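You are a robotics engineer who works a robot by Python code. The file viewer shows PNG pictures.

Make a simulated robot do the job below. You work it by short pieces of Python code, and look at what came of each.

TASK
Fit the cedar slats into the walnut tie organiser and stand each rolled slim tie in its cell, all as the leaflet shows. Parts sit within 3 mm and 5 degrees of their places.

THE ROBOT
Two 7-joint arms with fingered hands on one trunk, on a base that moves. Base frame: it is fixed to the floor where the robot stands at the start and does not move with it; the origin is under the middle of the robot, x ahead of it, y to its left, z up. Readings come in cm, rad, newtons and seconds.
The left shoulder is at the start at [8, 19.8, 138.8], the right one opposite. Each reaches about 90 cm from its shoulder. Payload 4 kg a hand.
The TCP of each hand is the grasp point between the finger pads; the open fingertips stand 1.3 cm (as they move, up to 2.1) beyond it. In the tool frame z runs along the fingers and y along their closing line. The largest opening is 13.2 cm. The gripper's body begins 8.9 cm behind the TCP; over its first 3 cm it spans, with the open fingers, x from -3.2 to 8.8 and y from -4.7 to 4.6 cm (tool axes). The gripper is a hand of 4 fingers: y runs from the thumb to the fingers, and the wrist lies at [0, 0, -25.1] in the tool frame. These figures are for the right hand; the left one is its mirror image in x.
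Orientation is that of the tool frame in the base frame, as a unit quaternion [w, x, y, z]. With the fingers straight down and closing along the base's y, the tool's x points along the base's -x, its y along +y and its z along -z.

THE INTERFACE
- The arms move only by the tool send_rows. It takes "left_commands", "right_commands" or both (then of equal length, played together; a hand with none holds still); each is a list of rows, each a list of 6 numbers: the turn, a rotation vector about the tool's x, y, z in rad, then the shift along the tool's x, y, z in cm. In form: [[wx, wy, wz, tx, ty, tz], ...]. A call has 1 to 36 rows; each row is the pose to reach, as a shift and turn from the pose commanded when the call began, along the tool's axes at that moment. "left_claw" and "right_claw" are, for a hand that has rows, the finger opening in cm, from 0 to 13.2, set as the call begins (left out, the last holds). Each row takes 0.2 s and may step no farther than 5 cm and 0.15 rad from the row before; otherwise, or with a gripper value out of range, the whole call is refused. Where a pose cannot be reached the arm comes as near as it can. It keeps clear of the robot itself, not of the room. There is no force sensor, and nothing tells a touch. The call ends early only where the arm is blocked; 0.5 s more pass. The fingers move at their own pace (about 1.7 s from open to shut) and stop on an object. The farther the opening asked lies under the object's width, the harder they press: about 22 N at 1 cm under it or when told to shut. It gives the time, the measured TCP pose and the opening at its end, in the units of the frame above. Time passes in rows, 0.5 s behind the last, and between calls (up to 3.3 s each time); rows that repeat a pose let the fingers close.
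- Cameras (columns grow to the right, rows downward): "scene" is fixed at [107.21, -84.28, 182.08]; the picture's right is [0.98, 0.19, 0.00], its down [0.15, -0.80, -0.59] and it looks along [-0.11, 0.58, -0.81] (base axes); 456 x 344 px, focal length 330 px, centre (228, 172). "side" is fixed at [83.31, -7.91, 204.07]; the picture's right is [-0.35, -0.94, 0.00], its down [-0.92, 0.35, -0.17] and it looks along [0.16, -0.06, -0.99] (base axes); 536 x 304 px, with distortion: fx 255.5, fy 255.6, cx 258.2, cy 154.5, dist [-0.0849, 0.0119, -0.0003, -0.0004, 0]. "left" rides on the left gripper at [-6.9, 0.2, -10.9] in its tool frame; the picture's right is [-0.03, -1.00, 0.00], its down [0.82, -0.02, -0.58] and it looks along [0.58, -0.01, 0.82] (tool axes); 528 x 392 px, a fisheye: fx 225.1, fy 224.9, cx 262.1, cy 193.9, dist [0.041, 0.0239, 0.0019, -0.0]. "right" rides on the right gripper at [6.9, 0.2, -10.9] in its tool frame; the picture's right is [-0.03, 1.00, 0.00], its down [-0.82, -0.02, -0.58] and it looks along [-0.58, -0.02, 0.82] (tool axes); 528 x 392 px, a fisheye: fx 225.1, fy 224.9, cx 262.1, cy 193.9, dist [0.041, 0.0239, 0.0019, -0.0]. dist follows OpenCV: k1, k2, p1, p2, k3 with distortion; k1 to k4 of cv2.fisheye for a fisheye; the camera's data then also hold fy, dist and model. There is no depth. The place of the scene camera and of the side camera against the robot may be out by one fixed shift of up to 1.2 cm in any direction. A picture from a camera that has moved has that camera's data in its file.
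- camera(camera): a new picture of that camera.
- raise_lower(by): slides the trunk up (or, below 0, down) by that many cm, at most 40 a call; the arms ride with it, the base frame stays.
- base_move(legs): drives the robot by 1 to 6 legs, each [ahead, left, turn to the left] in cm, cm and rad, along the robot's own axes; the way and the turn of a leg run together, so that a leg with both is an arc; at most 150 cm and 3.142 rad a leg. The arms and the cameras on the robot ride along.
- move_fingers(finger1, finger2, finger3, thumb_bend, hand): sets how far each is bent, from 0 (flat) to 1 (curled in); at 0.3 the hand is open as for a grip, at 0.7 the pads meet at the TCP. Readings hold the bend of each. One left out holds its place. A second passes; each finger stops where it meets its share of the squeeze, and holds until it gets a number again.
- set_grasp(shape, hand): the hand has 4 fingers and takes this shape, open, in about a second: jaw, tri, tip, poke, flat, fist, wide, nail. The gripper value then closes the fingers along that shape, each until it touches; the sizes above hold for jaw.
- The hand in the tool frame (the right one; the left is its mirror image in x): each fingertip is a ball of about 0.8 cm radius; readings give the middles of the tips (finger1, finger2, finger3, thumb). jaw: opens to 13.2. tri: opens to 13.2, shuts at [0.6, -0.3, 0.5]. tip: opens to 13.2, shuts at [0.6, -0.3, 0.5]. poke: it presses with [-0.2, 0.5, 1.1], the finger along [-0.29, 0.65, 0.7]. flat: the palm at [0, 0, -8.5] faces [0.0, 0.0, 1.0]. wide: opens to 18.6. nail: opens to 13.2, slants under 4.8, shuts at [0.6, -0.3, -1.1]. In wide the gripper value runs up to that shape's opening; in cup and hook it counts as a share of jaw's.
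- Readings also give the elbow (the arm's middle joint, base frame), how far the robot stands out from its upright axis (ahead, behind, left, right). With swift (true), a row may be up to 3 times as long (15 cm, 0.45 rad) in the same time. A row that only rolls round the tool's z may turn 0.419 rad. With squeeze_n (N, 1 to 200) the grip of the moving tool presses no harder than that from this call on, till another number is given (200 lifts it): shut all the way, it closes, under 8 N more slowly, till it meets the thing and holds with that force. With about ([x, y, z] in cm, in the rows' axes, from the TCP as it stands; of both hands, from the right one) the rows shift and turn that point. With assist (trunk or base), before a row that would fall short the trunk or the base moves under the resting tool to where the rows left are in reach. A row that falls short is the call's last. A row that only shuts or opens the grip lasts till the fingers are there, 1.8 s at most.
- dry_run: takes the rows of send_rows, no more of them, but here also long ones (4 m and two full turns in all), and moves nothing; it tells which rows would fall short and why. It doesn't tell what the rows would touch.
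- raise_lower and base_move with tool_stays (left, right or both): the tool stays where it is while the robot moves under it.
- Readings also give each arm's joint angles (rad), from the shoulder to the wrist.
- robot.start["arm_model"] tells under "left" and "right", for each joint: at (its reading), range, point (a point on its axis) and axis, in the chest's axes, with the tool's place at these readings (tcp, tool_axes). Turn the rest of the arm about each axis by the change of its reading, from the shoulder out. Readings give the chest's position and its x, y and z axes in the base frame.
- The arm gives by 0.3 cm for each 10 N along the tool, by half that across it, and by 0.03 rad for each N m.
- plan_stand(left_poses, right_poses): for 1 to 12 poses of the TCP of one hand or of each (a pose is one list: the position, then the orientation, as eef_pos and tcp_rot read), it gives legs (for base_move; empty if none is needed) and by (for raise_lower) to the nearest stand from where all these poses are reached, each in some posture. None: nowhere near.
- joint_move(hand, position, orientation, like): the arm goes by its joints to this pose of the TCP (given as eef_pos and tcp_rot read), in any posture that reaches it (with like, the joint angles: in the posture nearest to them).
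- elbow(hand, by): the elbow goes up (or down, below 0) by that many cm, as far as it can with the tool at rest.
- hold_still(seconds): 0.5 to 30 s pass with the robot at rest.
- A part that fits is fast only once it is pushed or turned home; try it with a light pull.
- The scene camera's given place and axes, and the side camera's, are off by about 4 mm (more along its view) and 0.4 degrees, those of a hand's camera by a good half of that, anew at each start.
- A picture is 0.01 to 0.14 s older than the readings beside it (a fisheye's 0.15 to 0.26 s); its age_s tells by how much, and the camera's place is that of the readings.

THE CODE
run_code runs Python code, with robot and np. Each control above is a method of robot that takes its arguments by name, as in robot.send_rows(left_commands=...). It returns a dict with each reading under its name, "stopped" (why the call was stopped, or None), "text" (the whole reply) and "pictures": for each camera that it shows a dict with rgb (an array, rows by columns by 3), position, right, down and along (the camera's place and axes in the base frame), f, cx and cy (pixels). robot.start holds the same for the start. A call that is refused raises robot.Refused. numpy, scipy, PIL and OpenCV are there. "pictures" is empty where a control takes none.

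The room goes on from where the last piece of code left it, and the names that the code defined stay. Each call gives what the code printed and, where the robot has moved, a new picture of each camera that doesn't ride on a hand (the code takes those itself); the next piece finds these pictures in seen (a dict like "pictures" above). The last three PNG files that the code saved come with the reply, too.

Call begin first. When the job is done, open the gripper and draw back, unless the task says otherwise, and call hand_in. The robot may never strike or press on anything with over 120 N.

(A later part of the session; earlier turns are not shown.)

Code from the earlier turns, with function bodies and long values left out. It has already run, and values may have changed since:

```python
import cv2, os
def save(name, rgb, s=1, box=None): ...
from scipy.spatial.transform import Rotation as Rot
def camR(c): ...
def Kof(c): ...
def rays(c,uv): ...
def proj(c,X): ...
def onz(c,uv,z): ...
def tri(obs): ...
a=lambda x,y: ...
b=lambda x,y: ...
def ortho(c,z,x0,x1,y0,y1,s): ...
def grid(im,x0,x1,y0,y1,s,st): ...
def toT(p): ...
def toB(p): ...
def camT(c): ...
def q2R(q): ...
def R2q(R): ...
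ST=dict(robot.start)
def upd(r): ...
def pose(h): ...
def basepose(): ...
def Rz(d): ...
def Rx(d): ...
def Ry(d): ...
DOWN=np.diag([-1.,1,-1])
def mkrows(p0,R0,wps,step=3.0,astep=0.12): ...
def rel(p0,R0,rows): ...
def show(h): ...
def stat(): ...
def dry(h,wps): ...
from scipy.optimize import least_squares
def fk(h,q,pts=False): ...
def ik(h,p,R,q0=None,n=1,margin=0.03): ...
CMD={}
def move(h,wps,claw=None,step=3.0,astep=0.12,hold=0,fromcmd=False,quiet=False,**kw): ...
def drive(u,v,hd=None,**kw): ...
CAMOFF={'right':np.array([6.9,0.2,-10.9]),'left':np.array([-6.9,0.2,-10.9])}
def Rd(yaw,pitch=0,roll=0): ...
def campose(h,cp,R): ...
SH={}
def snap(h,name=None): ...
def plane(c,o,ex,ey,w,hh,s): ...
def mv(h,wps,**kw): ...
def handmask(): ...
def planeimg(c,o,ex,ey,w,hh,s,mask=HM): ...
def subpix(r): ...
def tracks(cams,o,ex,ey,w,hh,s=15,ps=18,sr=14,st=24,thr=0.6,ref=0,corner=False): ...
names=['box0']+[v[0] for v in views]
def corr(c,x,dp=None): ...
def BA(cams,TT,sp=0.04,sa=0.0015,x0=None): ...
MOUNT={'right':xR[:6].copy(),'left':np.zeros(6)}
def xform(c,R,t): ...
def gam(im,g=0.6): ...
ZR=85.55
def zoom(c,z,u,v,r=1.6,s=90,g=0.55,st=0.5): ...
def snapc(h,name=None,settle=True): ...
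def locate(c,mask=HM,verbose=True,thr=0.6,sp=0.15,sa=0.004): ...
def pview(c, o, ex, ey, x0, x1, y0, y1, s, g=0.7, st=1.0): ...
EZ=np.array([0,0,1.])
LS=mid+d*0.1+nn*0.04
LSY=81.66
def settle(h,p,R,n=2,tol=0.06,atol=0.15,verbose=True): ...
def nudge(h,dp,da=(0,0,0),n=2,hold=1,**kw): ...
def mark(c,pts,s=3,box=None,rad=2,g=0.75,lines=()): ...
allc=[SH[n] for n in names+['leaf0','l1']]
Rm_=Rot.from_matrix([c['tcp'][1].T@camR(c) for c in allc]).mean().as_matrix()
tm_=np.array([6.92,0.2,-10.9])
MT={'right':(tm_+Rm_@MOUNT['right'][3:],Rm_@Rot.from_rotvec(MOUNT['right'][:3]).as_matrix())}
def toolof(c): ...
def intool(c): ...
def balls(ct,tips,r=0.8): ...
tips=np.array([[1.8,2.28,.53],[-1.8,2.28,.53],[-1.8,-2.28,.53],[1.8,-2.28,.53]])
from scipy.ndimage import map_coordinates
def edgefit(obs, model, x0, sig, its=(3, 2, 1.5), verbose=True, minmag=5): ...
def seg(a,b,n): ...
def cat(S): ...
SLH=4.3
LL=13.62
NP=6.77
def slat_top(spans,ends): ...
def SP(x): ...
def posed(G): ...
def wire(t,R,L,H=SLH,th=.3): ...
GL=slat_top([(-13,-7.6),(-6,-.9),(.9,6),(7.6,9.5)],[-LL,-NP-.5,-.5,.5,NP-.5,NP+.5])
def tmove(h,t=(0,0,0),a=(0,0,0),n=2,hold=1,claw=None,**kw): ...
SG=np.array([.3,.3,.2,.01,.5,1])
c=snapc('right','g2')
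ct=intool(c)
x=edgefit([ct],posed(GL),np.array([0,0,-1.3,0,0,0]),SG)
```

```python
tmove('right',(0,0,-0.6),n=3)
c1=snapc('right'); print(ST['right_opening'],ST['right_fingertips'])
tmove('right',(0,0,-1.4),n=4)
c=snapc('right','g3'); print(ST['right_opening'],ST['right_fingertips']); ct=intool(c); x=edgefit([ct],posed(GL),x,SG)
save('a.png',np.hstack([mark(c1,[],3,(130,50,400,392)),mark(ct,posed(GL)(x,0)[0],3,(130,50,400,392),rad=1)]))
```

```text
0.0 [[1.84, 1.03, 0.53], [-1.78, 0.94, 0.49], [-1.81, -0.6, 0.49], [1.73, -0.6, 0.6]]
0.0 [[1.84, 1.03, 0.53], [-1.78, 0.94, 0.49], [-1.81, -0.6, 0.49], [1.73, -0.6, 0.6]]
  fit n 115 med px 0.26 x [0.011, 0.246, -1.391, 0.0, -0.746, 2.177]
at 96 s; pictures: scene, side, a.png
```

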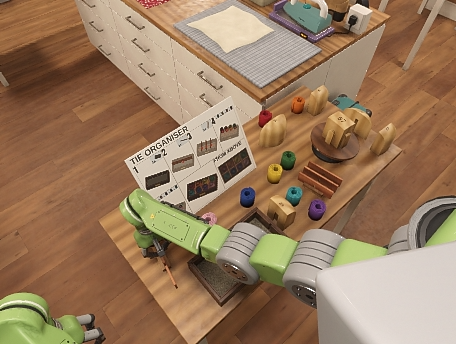

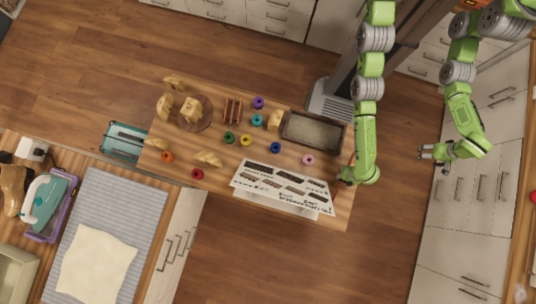

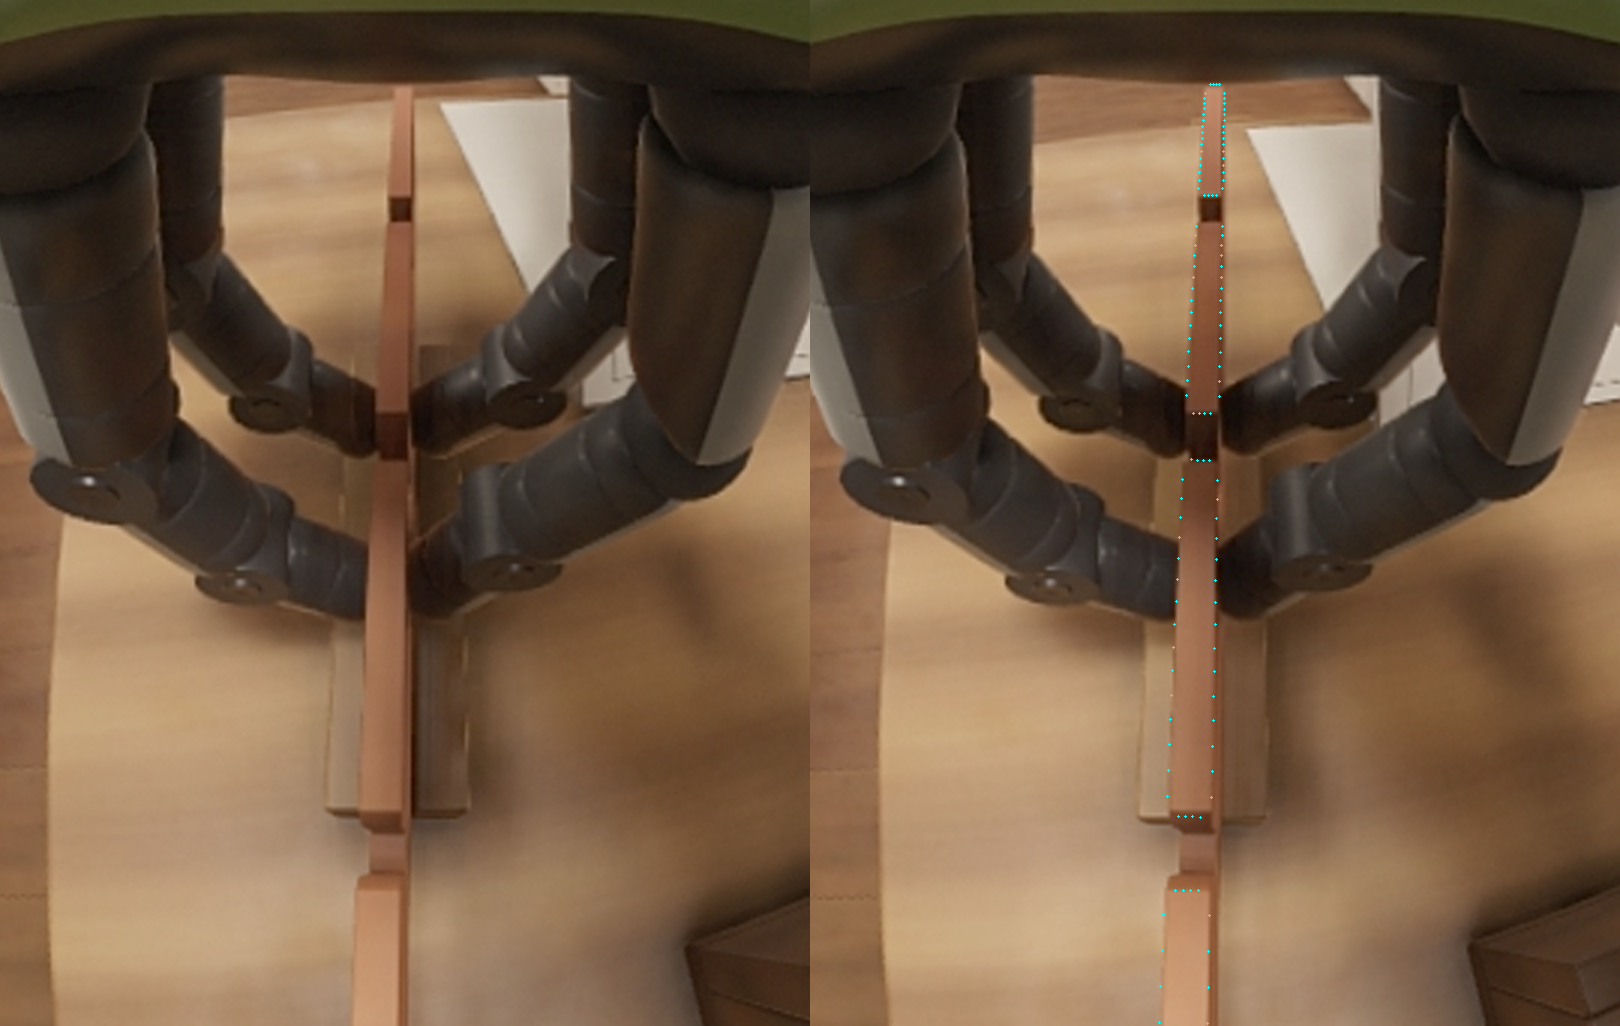

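```python
BC=np.array([27.26,-42.15,0])
mv('right',[(LS+EZ*94,Rd(LSY)),(np.array([10,-38,95]),Rd(LSY)),(np.array([24,-42,95]),Rd(2)),(BC+EZ*92,Rd(2))],fromcmd=True,step=2,astep=0.08)
show('right'); print(ST['right_fingertips'])
c=snapc('right','h0'); ct=intool(c); x=edgefit([ct],posed(GL),x,SG); c=locate(c); print(toolof(c)[0])
save('a.png',mark(c,[],2.5))
show('left')
for yaw,pit in((270,-60),(300,-40),(180,-30),(200,-20)):
    print(yaw,pit,Rd(yaw,pit)[:,2],Rd(yaw,pit)@np.array([.58,0,.82]),Rd(yaw,pit)@CAMOFF['left'])
```

```text
right at [ 27.25 -42.16  92.27] err [-0.01 -0.01  0.27] aerr [ 0.21 -0.1   0.06] open 0.0
right p [ 27.25 -42.16  92.27] ypr [ 2.06 -0.1   0.2 ] open 0.0 q [ 0.03 -0.12  0.32  1.75  2.13  2.54  2.06] t 103.5
[[1.84, 1.03, 0.53], [-1.78, 0.94, 0.49], [-1.81, -0.6, 0.49], [1.73, -0.6, 0.6]]
  fit n 113 med px 0.23 x [0.007, 0.239, -1.359, 0.0, -1.025, 1.754]
located n 82 med px 0.05 rot [ 0.07 -0.1   0.06] shift [ 0.03 -0.09 -0.1 ] felt shift [ 0.06 -0.06]
[ 27.29 -42.27  92.22]
left p [-19.44 -39.86 102.16] ypr [89.27  0.11 -0.04] open 6.04 q [ 0.16 -0.5   1.42  1.02  2.14  2.52 -2.74] t 104.0
270 -60 [ 0.    0.87 -0.5 ] [0.   1.   0.09] [  0.2  -12.89  -0.53]
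300 -40 [-0.32  0.56 -0.77] [-0.49  0.84 -0.26] [  6.32 -10.55   3.91]
180 -30 [ 0.5  -0.   -0.87] [ 0.91 -0.   -0.42] [-11.43  -0.2    5.99]
200 -20 [ 0.32  0.12 -0.94] [ 0.78  0.28 -0.57] [-9.53 -3.68  7.88]
at 104 s; pictures: scene, side, a.png
```

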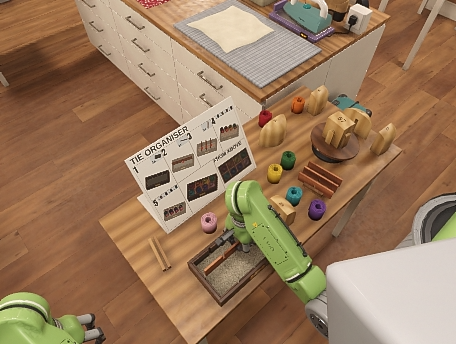

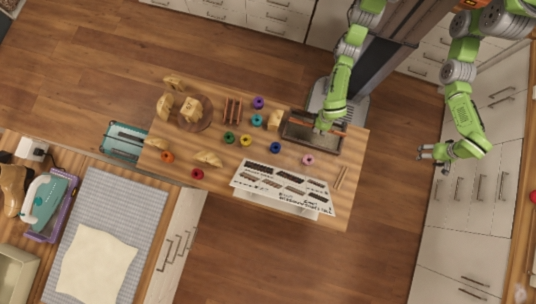

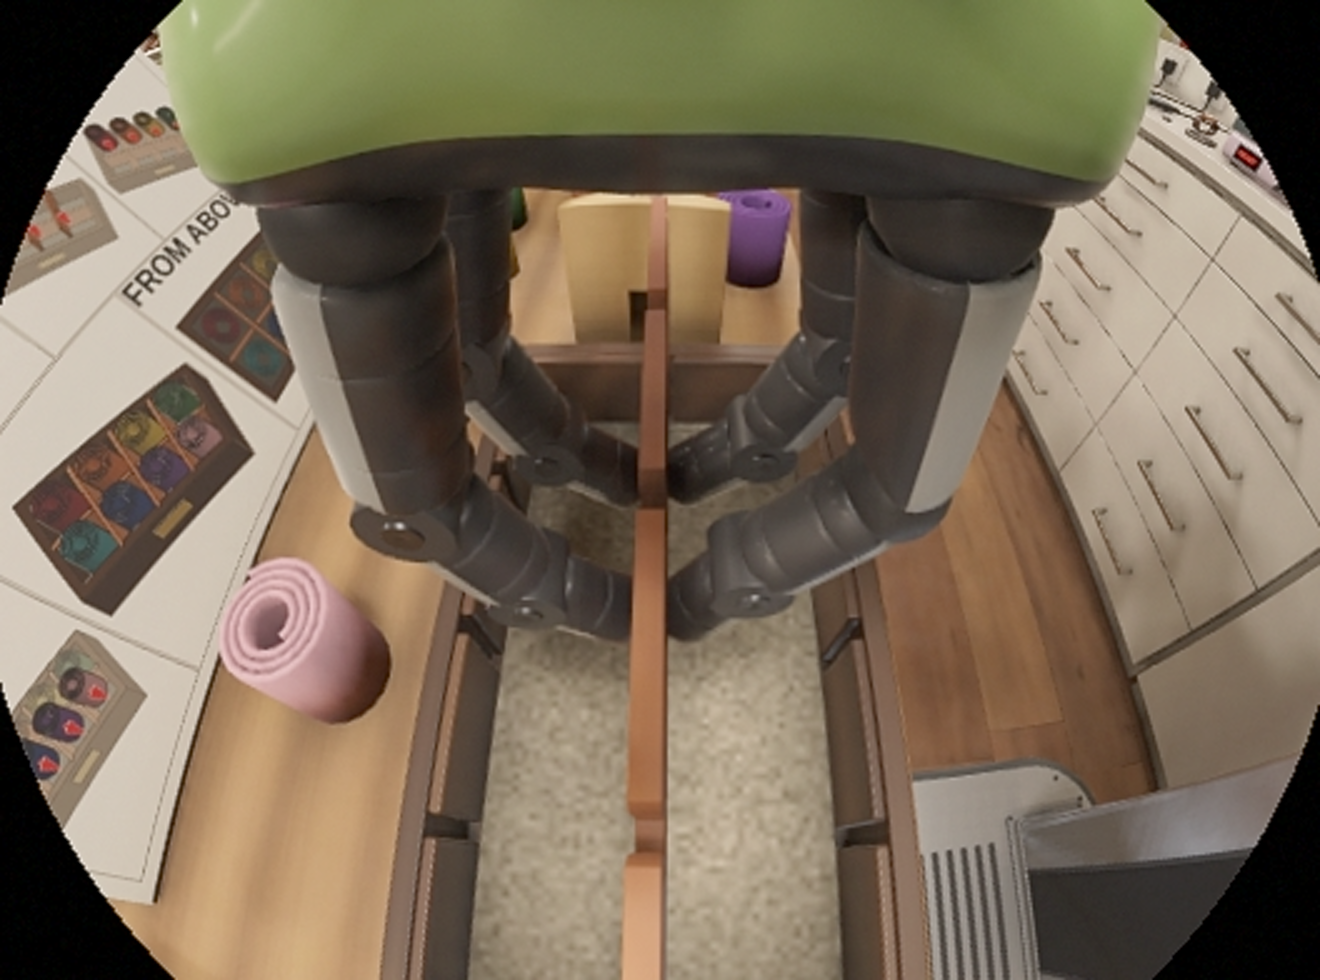

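```python
wl=[(np.array([-8,-48,98]),Rd(150)),(np.array([4,-54,95]),Rd(215)),(np.array([8,-54,92]),Rd(215,0))]
dry('left',wl)
mv('left',wl,claw=13.2); show('left')
cl=snapc('left','L0'); cl=locate(cl,sp=0.3,sa=0.006); save('a.png',mark(cl,[],2.5))
```

```text
every row is in reach
left fingertips at the last pose, as now bent (base frame): [[105.3, -69.3, 91.5], [105.4, -65.7, 91.5], [97.8, -65.3, 91.5], [97.7, -68.9, 91.5]]
left at [  8.15 -53.9   91.98] err [ 0.15  0.1  -0.02] aerr [-0.1   0.13  0.11] open 13.16
left p [  8.15 -53.9   91.98] ypr [-144.89   -0.16    0.  ] open 13.16 q [-0.76 -0.29  0.45  1.77  2.15  2.5   0.39] t 109.2
located n 161 med px 0.08 rot [0.5  0.08 0.39] shift [-0.23 -0.18  0.1 ] felt shift [-0.15  0.34]
at 110 s; pictures: scene, side, a.png
```

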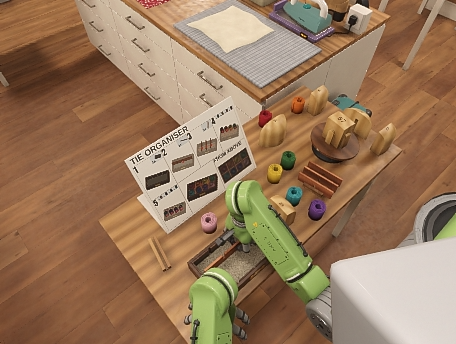

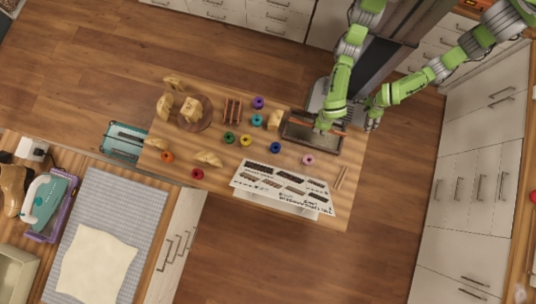

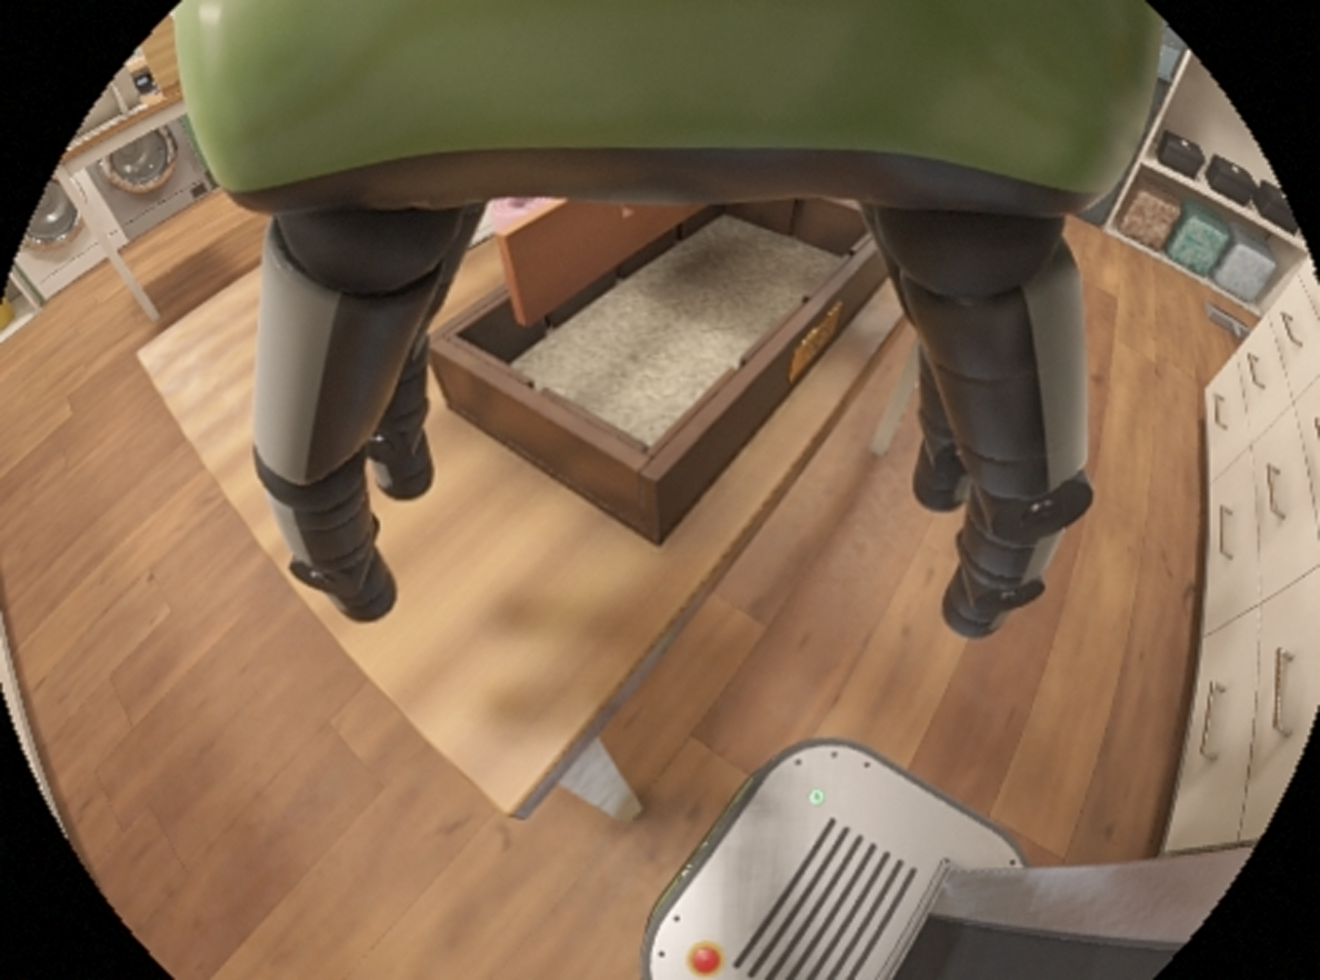

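```python
w=campose('left',[6,-59,101],Rd(225,-25)); print(w[0]); mv('left',w); 
cl=snapc('left','L1'); cl=locate(cl,sp=0.3,sa=0.006)
c=locate(snapc('right',settle=False)); pt,Rt=toolof(c); ts,Rs=SP(x)
save('a.png',mark(cl,[],2.5,lines=wire(pt+Rt@ts,Rt@Rs,LL)))
```

```text
[ 13.54 -51.18  94.04]
left at [ 13.38 -51.13  94.  ] err [-0.16  0.05 -0.04] aerr [ 0.07 -0.09 -0.16] open 13.16
located n 148 med px 0.07 rot [ 0.38 -0.08  0.63] shift [-0.21 -0.26 -0.08] felt shift [-0.3   0.18]
located n 84 med px 0.05 rot [ 0.08 -0.1   0.06] shift [ 0.04 -0.08 -0.11] felt shift [ 0.07 -0.04]
at 111 s; pictures: scene, side, a.png
```

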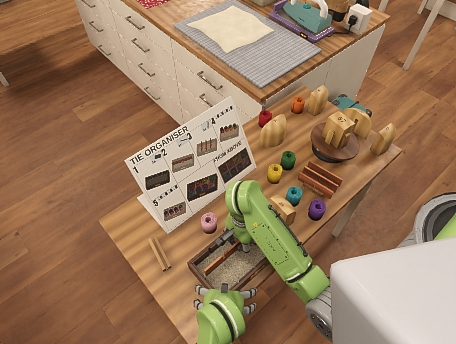

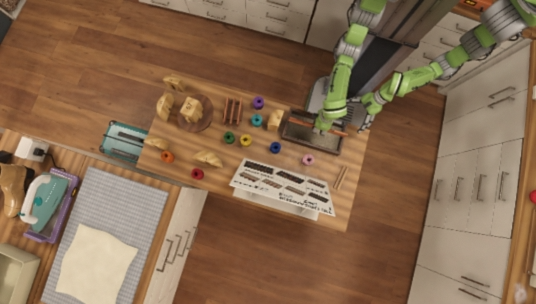

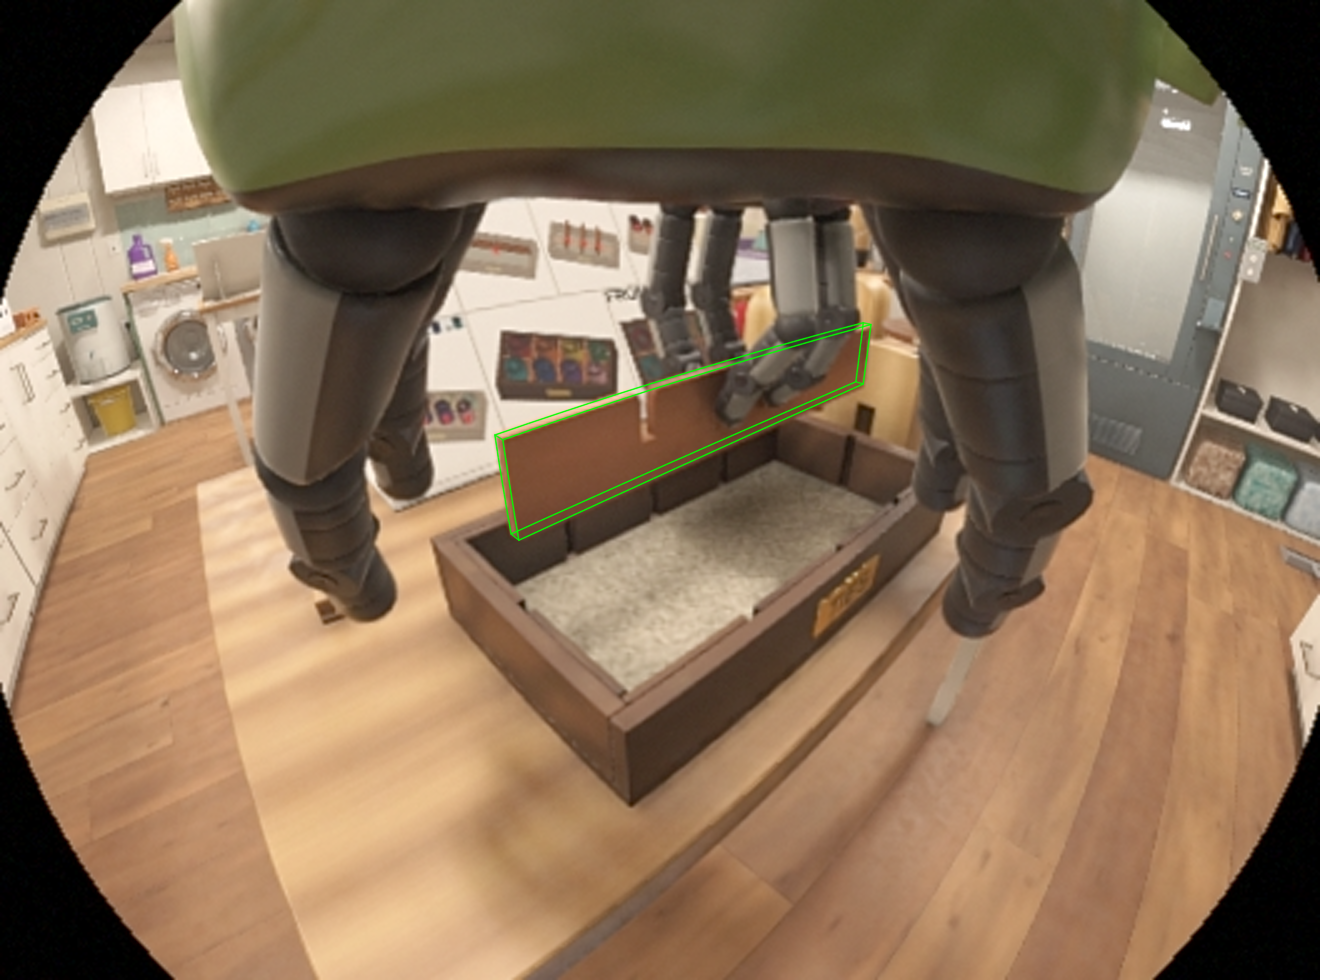

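```python
def sdesc(t,R,L):
    e=Rot.from_matrix(R@DOWN.T).as_euler('ZYX',degrees=True)
    print('slat top mid',t,'ypr',e,'| bottom near',t+R@[L,0,SLH],'far',t+R@[-L,0,SLH])
def longmodel(t0,R0):
    def m(x,i):
        t=t0+x[:3]; R=Rot.from_rotvec(np.radians(x[3:6])).as_matrix()@R0; H=x[6]; L=x[7]
        if i==0:
            S=[seg([a_,.3,0],[b_,.3,0],int((b_-a_)*3)) for a_,b_ in[(-13,-7.6),(-6,-.9),(.9,6),(7.6,9.5)]]
            S+=[seg([3.5,-.3,H],[10.5,-.3,H],20),seg([7.6,-.3,0],[9.5,-.3,0],6),seg([-L,-.15,0],[-L,.15,0],4)]
        else:
            S=[seg([-13,-.3,H],[13,-.3,H],50),seg([L,.3,.4],[L,.3,H-.5],12),seg([L,-.3,.4],[L,-.3,H-.5],12),seg([-L,-.3,1],[-L,-.3,H-.5],8),
               seg([7.7,.3,0],[13.2,.3,0],12),seg([7.7,-.3,0],[13.2,-.3,0],12),seg([3,-.3,0],[6,-.3,0],6),seg([NP+.35,-.3,.5],[NP+.35,-.3,1.9],5),seg([NP-.35,-.3,.5],[NP-.35,-.3,1.9],5)]
        g=cat(S); return g[0]@R.T+t,g[1]@R.T
    return m
t0,R0=pt+Rt@ts,Rt@Rs@Rx(1.5)
m=longmodel(t0,R0); y=edgefit([c,cl],m,np.r_[np.zeros(6),4.3,13.62],np.array([.3,.3,.3,3,2,2,.1,.03]),its=(2,1.2,.8,.8))
t1=t0+y[:3]; R1=Rot.from_rotvec(np.radians(y[3:6])).as_matrix()@R0; sdesc(t1,R1,LL)
print('in tool',Rt.T@(t1-pt),np.degrees(Rot.from_matrix(Rt.T@R1).as_rotvec()))
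save('a.png',mark(cl,m(y,1)[0],8,(190,120,360,230),rad=1)); save('b.png',np.hstack([mark(c,m(y,0)[0],7,(230,70+k*160,290,230+k*160),rad=1) for k in(0,1)]))
```

```text
fit n 186 med px 0.17 x [0.001, 0.003, -0.088, 0.162, 0.564, 0.108, 4.357, 13.646]
slat top mid [ 27.3  -42.04  93.51] ypr [ 0.5  -0.62 -1.15] | bottom near [ 13.73 -42.24  89.06] far [ 40.96 -42.    89.35]
in tool [ 0.01  0.24 -1.27] [ 1.32 -0.44  1.66]
at 111 s; pictures: a.png, b.png
```

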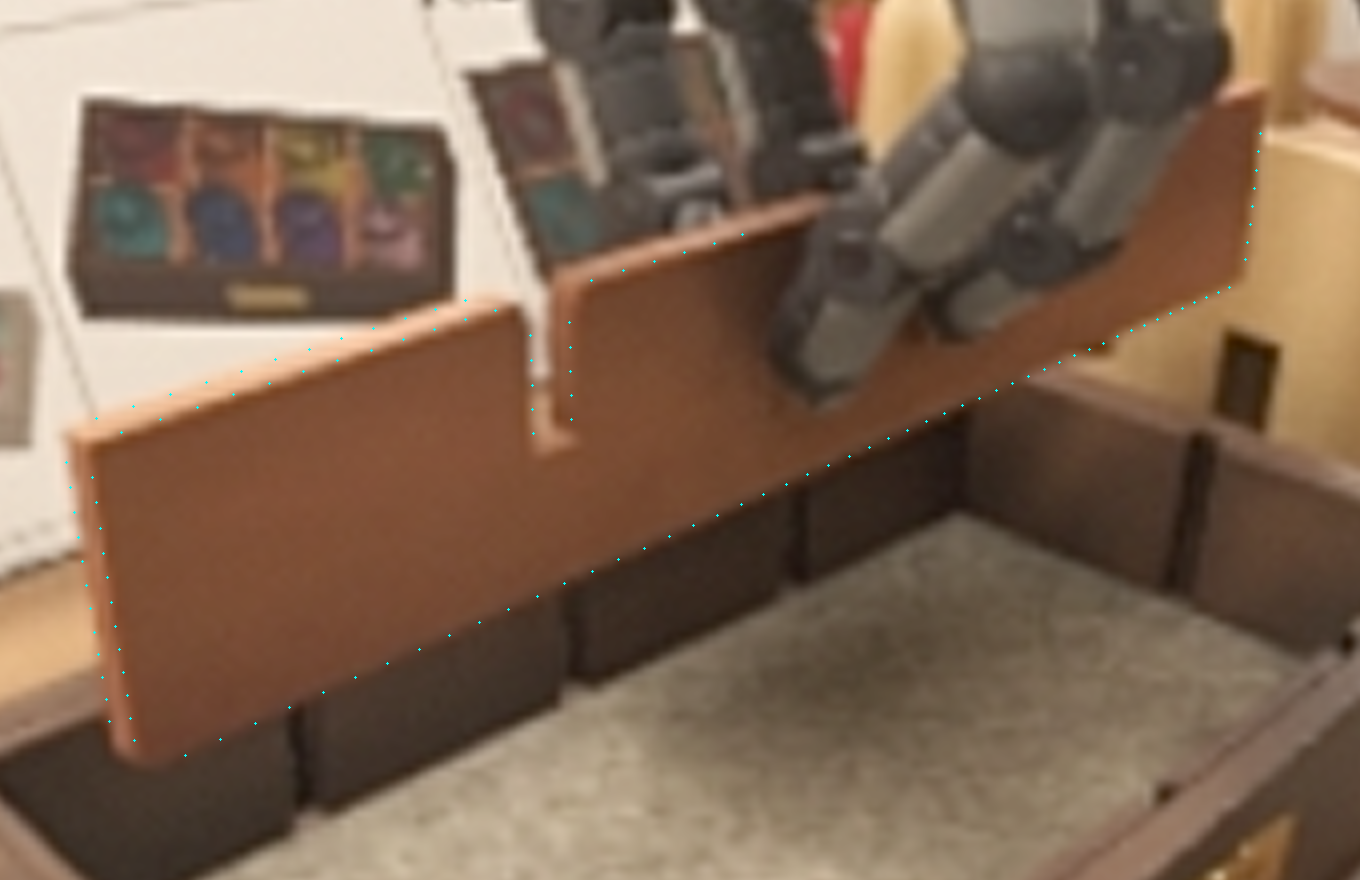

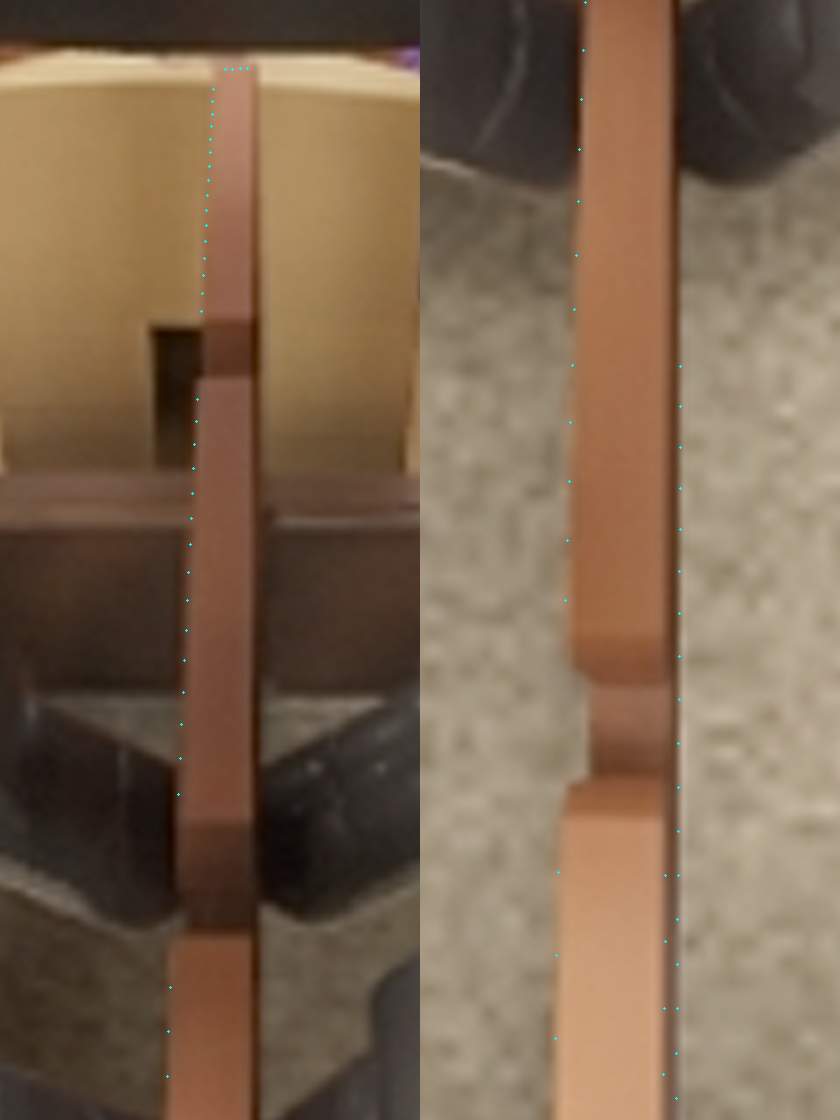

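```python
INH=(Rt.T@(t1-pt),Rt.T@R1); SLH=4.35; LL=13.64
def measure_long(both=True):
    global INH,CR,CL,TP
    CR=locate(snapc('right')); pt,Rt=toolof(CR); t0,R0=pt+Rt@INH[0],Rt@INH[1]; TP=(pt,Rt)
    CL=locate(snapc('left',settle=False),sp=0.3,sa=0.006)
    m=longmodel(t0,R0); y=edgefit([CR,CL],m,np.r_[np.zeros(6),SLH,LL],np.array([.1,.1,.1,1,1,1,.01,.01]),its=(1.5,.8,.8))
    t1=t0+y[:3]; R1=Rot.from_rotvec(np.radians(y[3:6])).as_matrix()@R0; sdesc(t1,R1,LL); INH=(Rt.T@(t1-pt),Rt.T@R1)
    print('in tool',INH[0],np.degrees(Rot.from_matrix(INH[1]).as_rotvec()))
    return t1,R1,m,y
def servo(t,R,step=0.5,h='right',hold=1):
    pt,Rt=TP; Rn=R@INH[1].T; pn=np.asarray(t)-Rn@INH[0]
    dt=Rt.T@(pn-pt); da=np.degrees(Rot.from_matrix(Rt.T@Rn).as_rotvec()); print('servo',dt,da)
    return tmove(h,dt,da,n=max(2,int(np.ceil(np.linalg.norm(dt)/step))),hold=hold)
TP=(pt,Rt); LT=np.array([27.27,-42.15,0])
servo(LT+EZ*(ZR+SLH+0.6),DOWN); t1,R1,m,y=measure_long()
servo(LT+EZ*(ZR+SLH+0.3),DOWN); t1,R1,m,y=measure_long()
save('a.png',mark(CL,m(y,1)[0],7,(170,140,360,260),rad=1)); save('b.png',mark(CR,[],3,(130,50,400,392)))
```

```text
servo [ 0.06 -0.1   3.01] [-1.16  0.58  0.5 ]
located n 77 med px 0.05 rot [0.06 0.02 0.01] shift [-0.04 -0.08 -0.01] felt shift [-0.05 -0.06]
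located n 132 med px 0.07 rot [ 0.37 -0.07  0.62] shift [-0.22 -0.28 -0.05] felt shift [-0.28  0.18]
  fit n 191 med px 0.07 x [0.037, -0.005, 0.005, 0.136, -0.012, 0.063, 4.327, 13.71]
slat top mid [ 27.29 -42.08  90.35] ypr [ 0.04  0.34 -0.04] | bottom near [ 13.62 -42.1   86.08] far [ 40.9  -42.08  85.92]
in tool [-0.03  0.24 -1.28] [ 1.19 -0.46  1.59]
servo [ 0.01 -0.07  0.15] [-0.03 -0.34  0.03]
located n 74 med px 0.06 rot [ 0.02  0.04 -0.03] shift [0.04 0.03 0.03] felt shift [0.03 0.04]
located n 129 med px 0.07 rot [ 0.34 -0.08  0.62] shift [-0.21 -0.27 -0.05] felt shift [-0.28  0.18]
  fit n 188 med px 0.09 x [-0.069, 0.003, -0.001, -0.081, -0.042, -0.027, 4.312, 13.646]
slat top mid [ 27.26 -42.13  90.26] ypr [0.02 0.01 0.22] | bottom near [ 13.62 -42.12  85.92] far [ 40.9  -42.11  85.91]
in tool [ 0.04  0.24 -1.27] [ 1.27 -0.5   1.62]
at 116 s; pictures: scene, side, a.png, b.png
```

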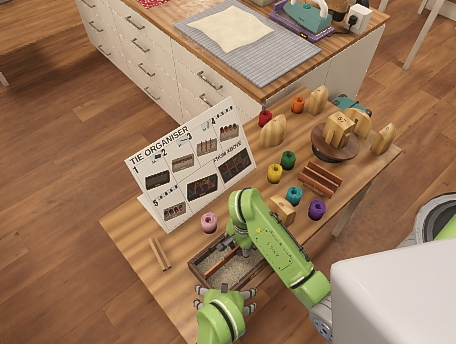

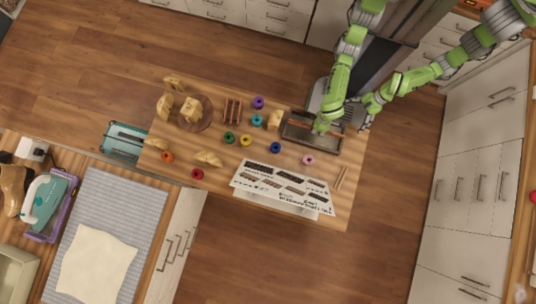

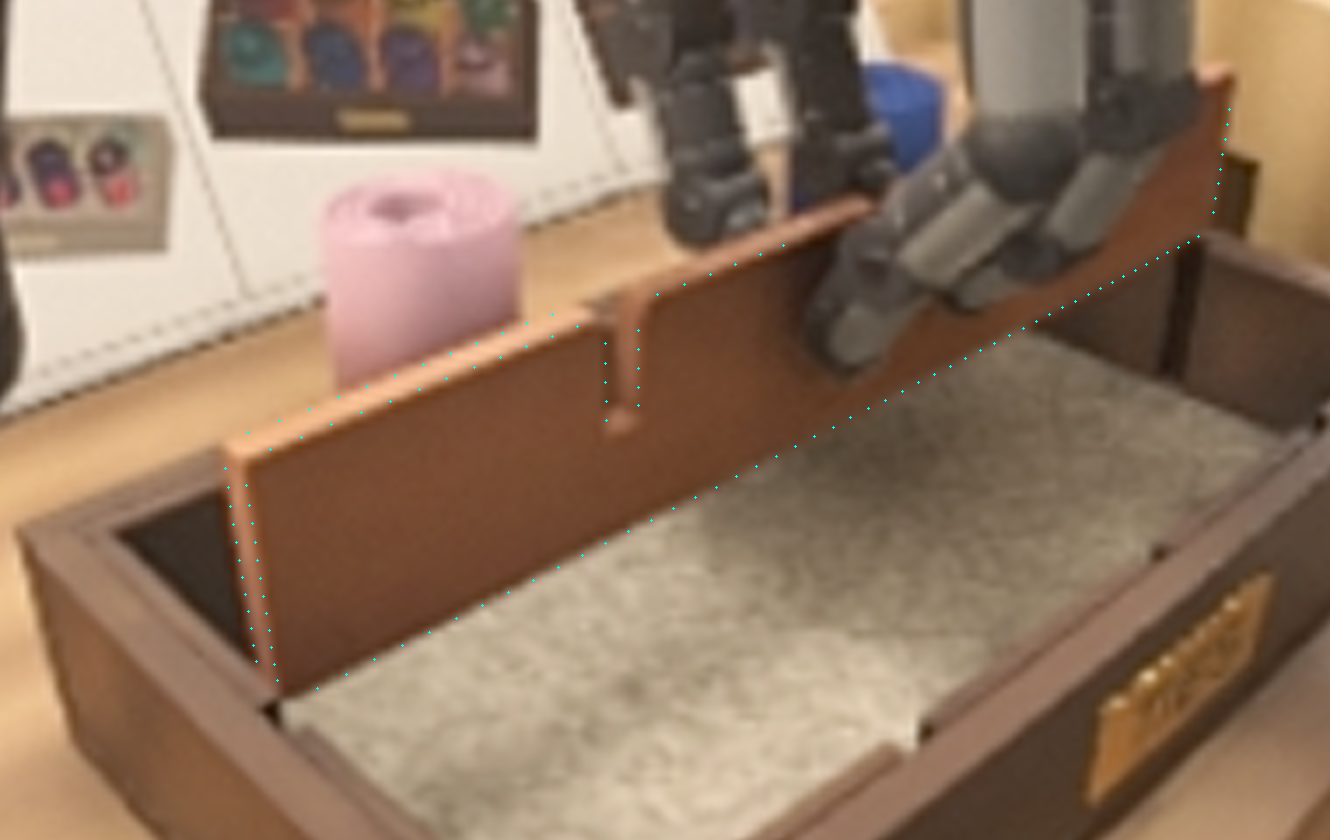

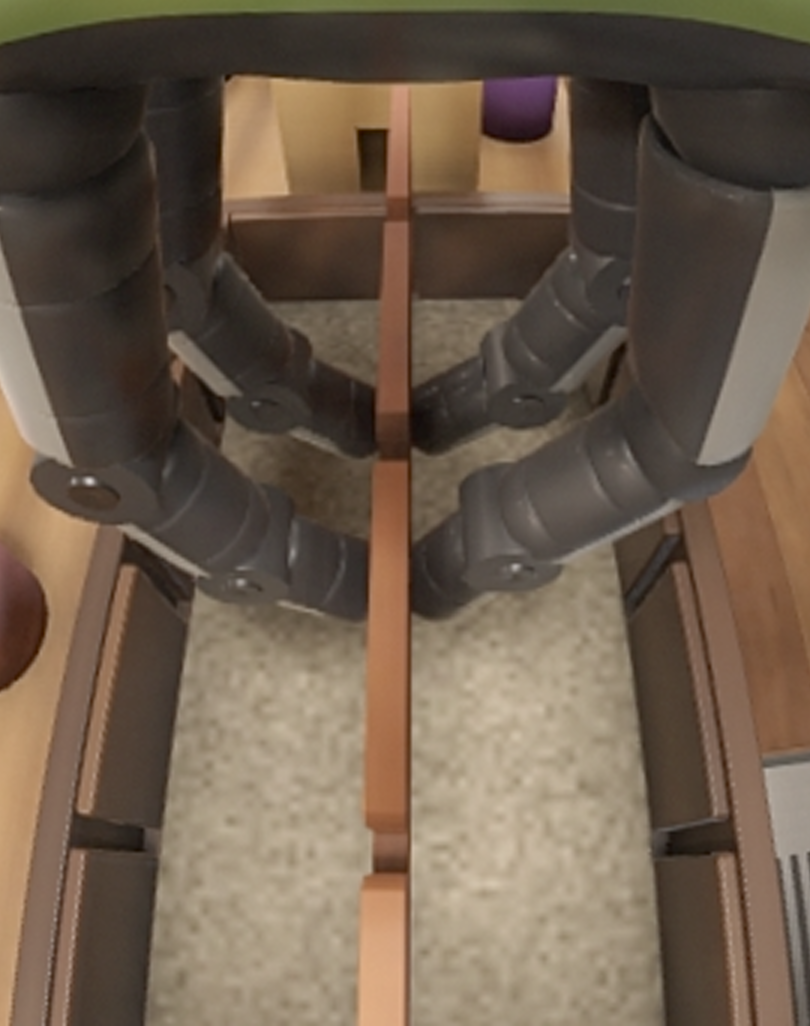

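```python
def measure_tool(ref=None):
    global CR,TP
    CR=locate(snapc('right')); TP=toolof(CR); pt,Rt=TP; t1,R1=pt+Rt@INH[0],Rt@INH[1]; sdesc(t1,R1,LL); return t1,R1
def diffimg(a,b,box=(200,60,330,392),s=3):
    A=a['rgb'].astype(float);B=b['rgb'].astype(float)
    return np.hstack([mark(a,[],s,box),mark(b,[],s,box)])
REF=CR
servo(LT+EZ*(ZR+SLH-0.6),DOWN,step=0.15); t1,R1=measure_tool()
CL=locate(snapc('left',settle=False),sp=0.3,sa=0.006)
m=longmodel(t1,R1); y=np.r_[np.zeros(6),4.32,LL]
save('a.png',mark(CL,m(y,1)[0],7,(170,140,360,260),rad=1)); save('b.png',diffimg(REF,CR))
```

```text
servo [-0.02 -0.05  0.96] [ 0.22 -0.    0.02]
located n 72 med px 0.07 rot [-0.05 -0.04  0.03] shift [-0.06  0.06  0.02] felt shift [-0.04  0.04]
slat top mid [ 27.23 -42.19  89.3 ] ypr [-0.04 -0.38 -0.24] | bottom near [ 13.62 -42.2   84.86] far [ 40.9  -42.22  85.04]
located n 100 med px 0.10 rot [ 0.43 -0.04  0.6 ] shift [-0.22 -0.3  -0.05] felt shift [-0.28  0.17]
at 118 s; pictures: scene, side, a.png, b.png
```

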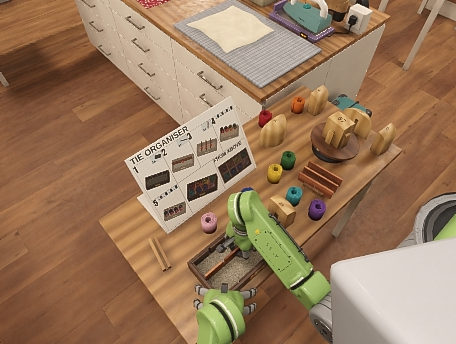

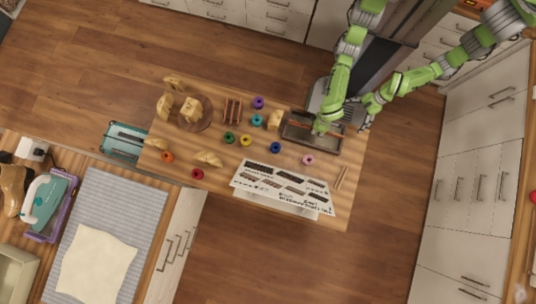

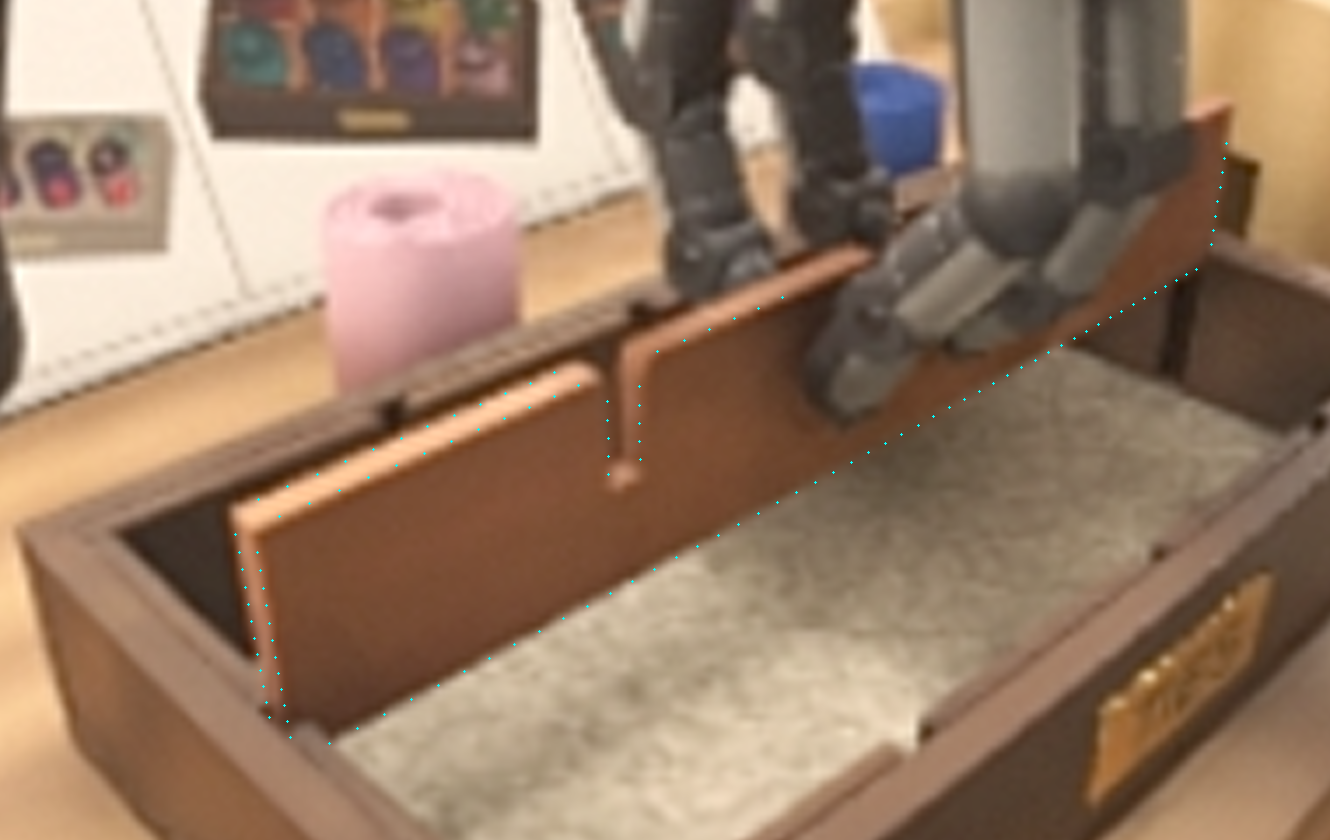

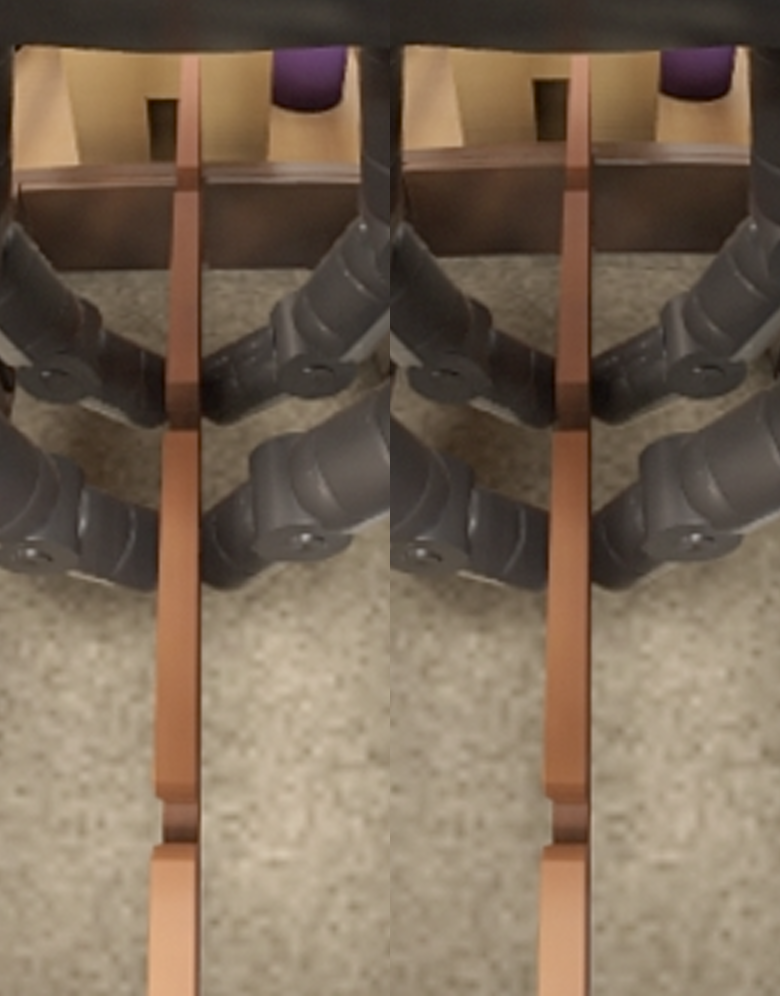

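```python
for z in (88.0,86.6,85.65):
    servo(LT+EZ*z,DOWN,step=0.2); t1,R1=measure_tool()
CL=locate(snapc('left',settle=False),sp=0.3,sa=0.006)
m=longmodel(t1,R1)
save('a.png',mark(CL,m(y,1)[0],7,(170,160,360,280),rad=1)); save('b.png',diffimg(REF,CR))
```

```text
servo [-0.03  0.02  1.3 ] [-0.25  0.37 -0.03]
located n 70 med px 0.07 rot [0.   0.02 0.08] shift [ 0.02 -0.04  0.12] felt shift [ 0.05 -0.04]
slat top mid [ 27.25 -42.23  88.02] ypr [-0.04 -0.03  0.13] | bottom near [ 13.61 -42.21  83.66] far [ 40.89 -42.23  83.67]
servo [-0.03  0.04  1.42] [ 0.13  0.04 -0.04]
located n 71 med px 0.10 rot [0.11 0.   0.12] shift [ 0.02 -0.13  0.06] felt shift [ 0.04 -0.09]
slat top mid [ 27.24 -42.14  86.52] ypr [-0.06 -0.05  0.16] | bottom near [ 13.6  -42.12  82.16] far [ 40.88 -42.15  82.18]
servo [-0.04 -0.03  0.87] [ 0.16  0.05 -0.06]
located n 71 med px 0.09 rot [ 0.04 -0.13  0.11] shift [-0.01 -0.11  0.03] felt shift [ 0.05 -0.09]
slat top mid [ 27.27 -42.16  85.7 ] ypr [-0.09  0.17 -0.32] | bottom near [ 13.62 -42.16  81.39] far [ 40.9  -42.21  81.31]
located n 20 med px 0.12 rot [ 0.05 -0.14  0.47] shift [-0.24 -0.09 -0.04] felt shift [-0.27  0.13]
at 124 s; pictures: scene, side, a.png, b.png
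```

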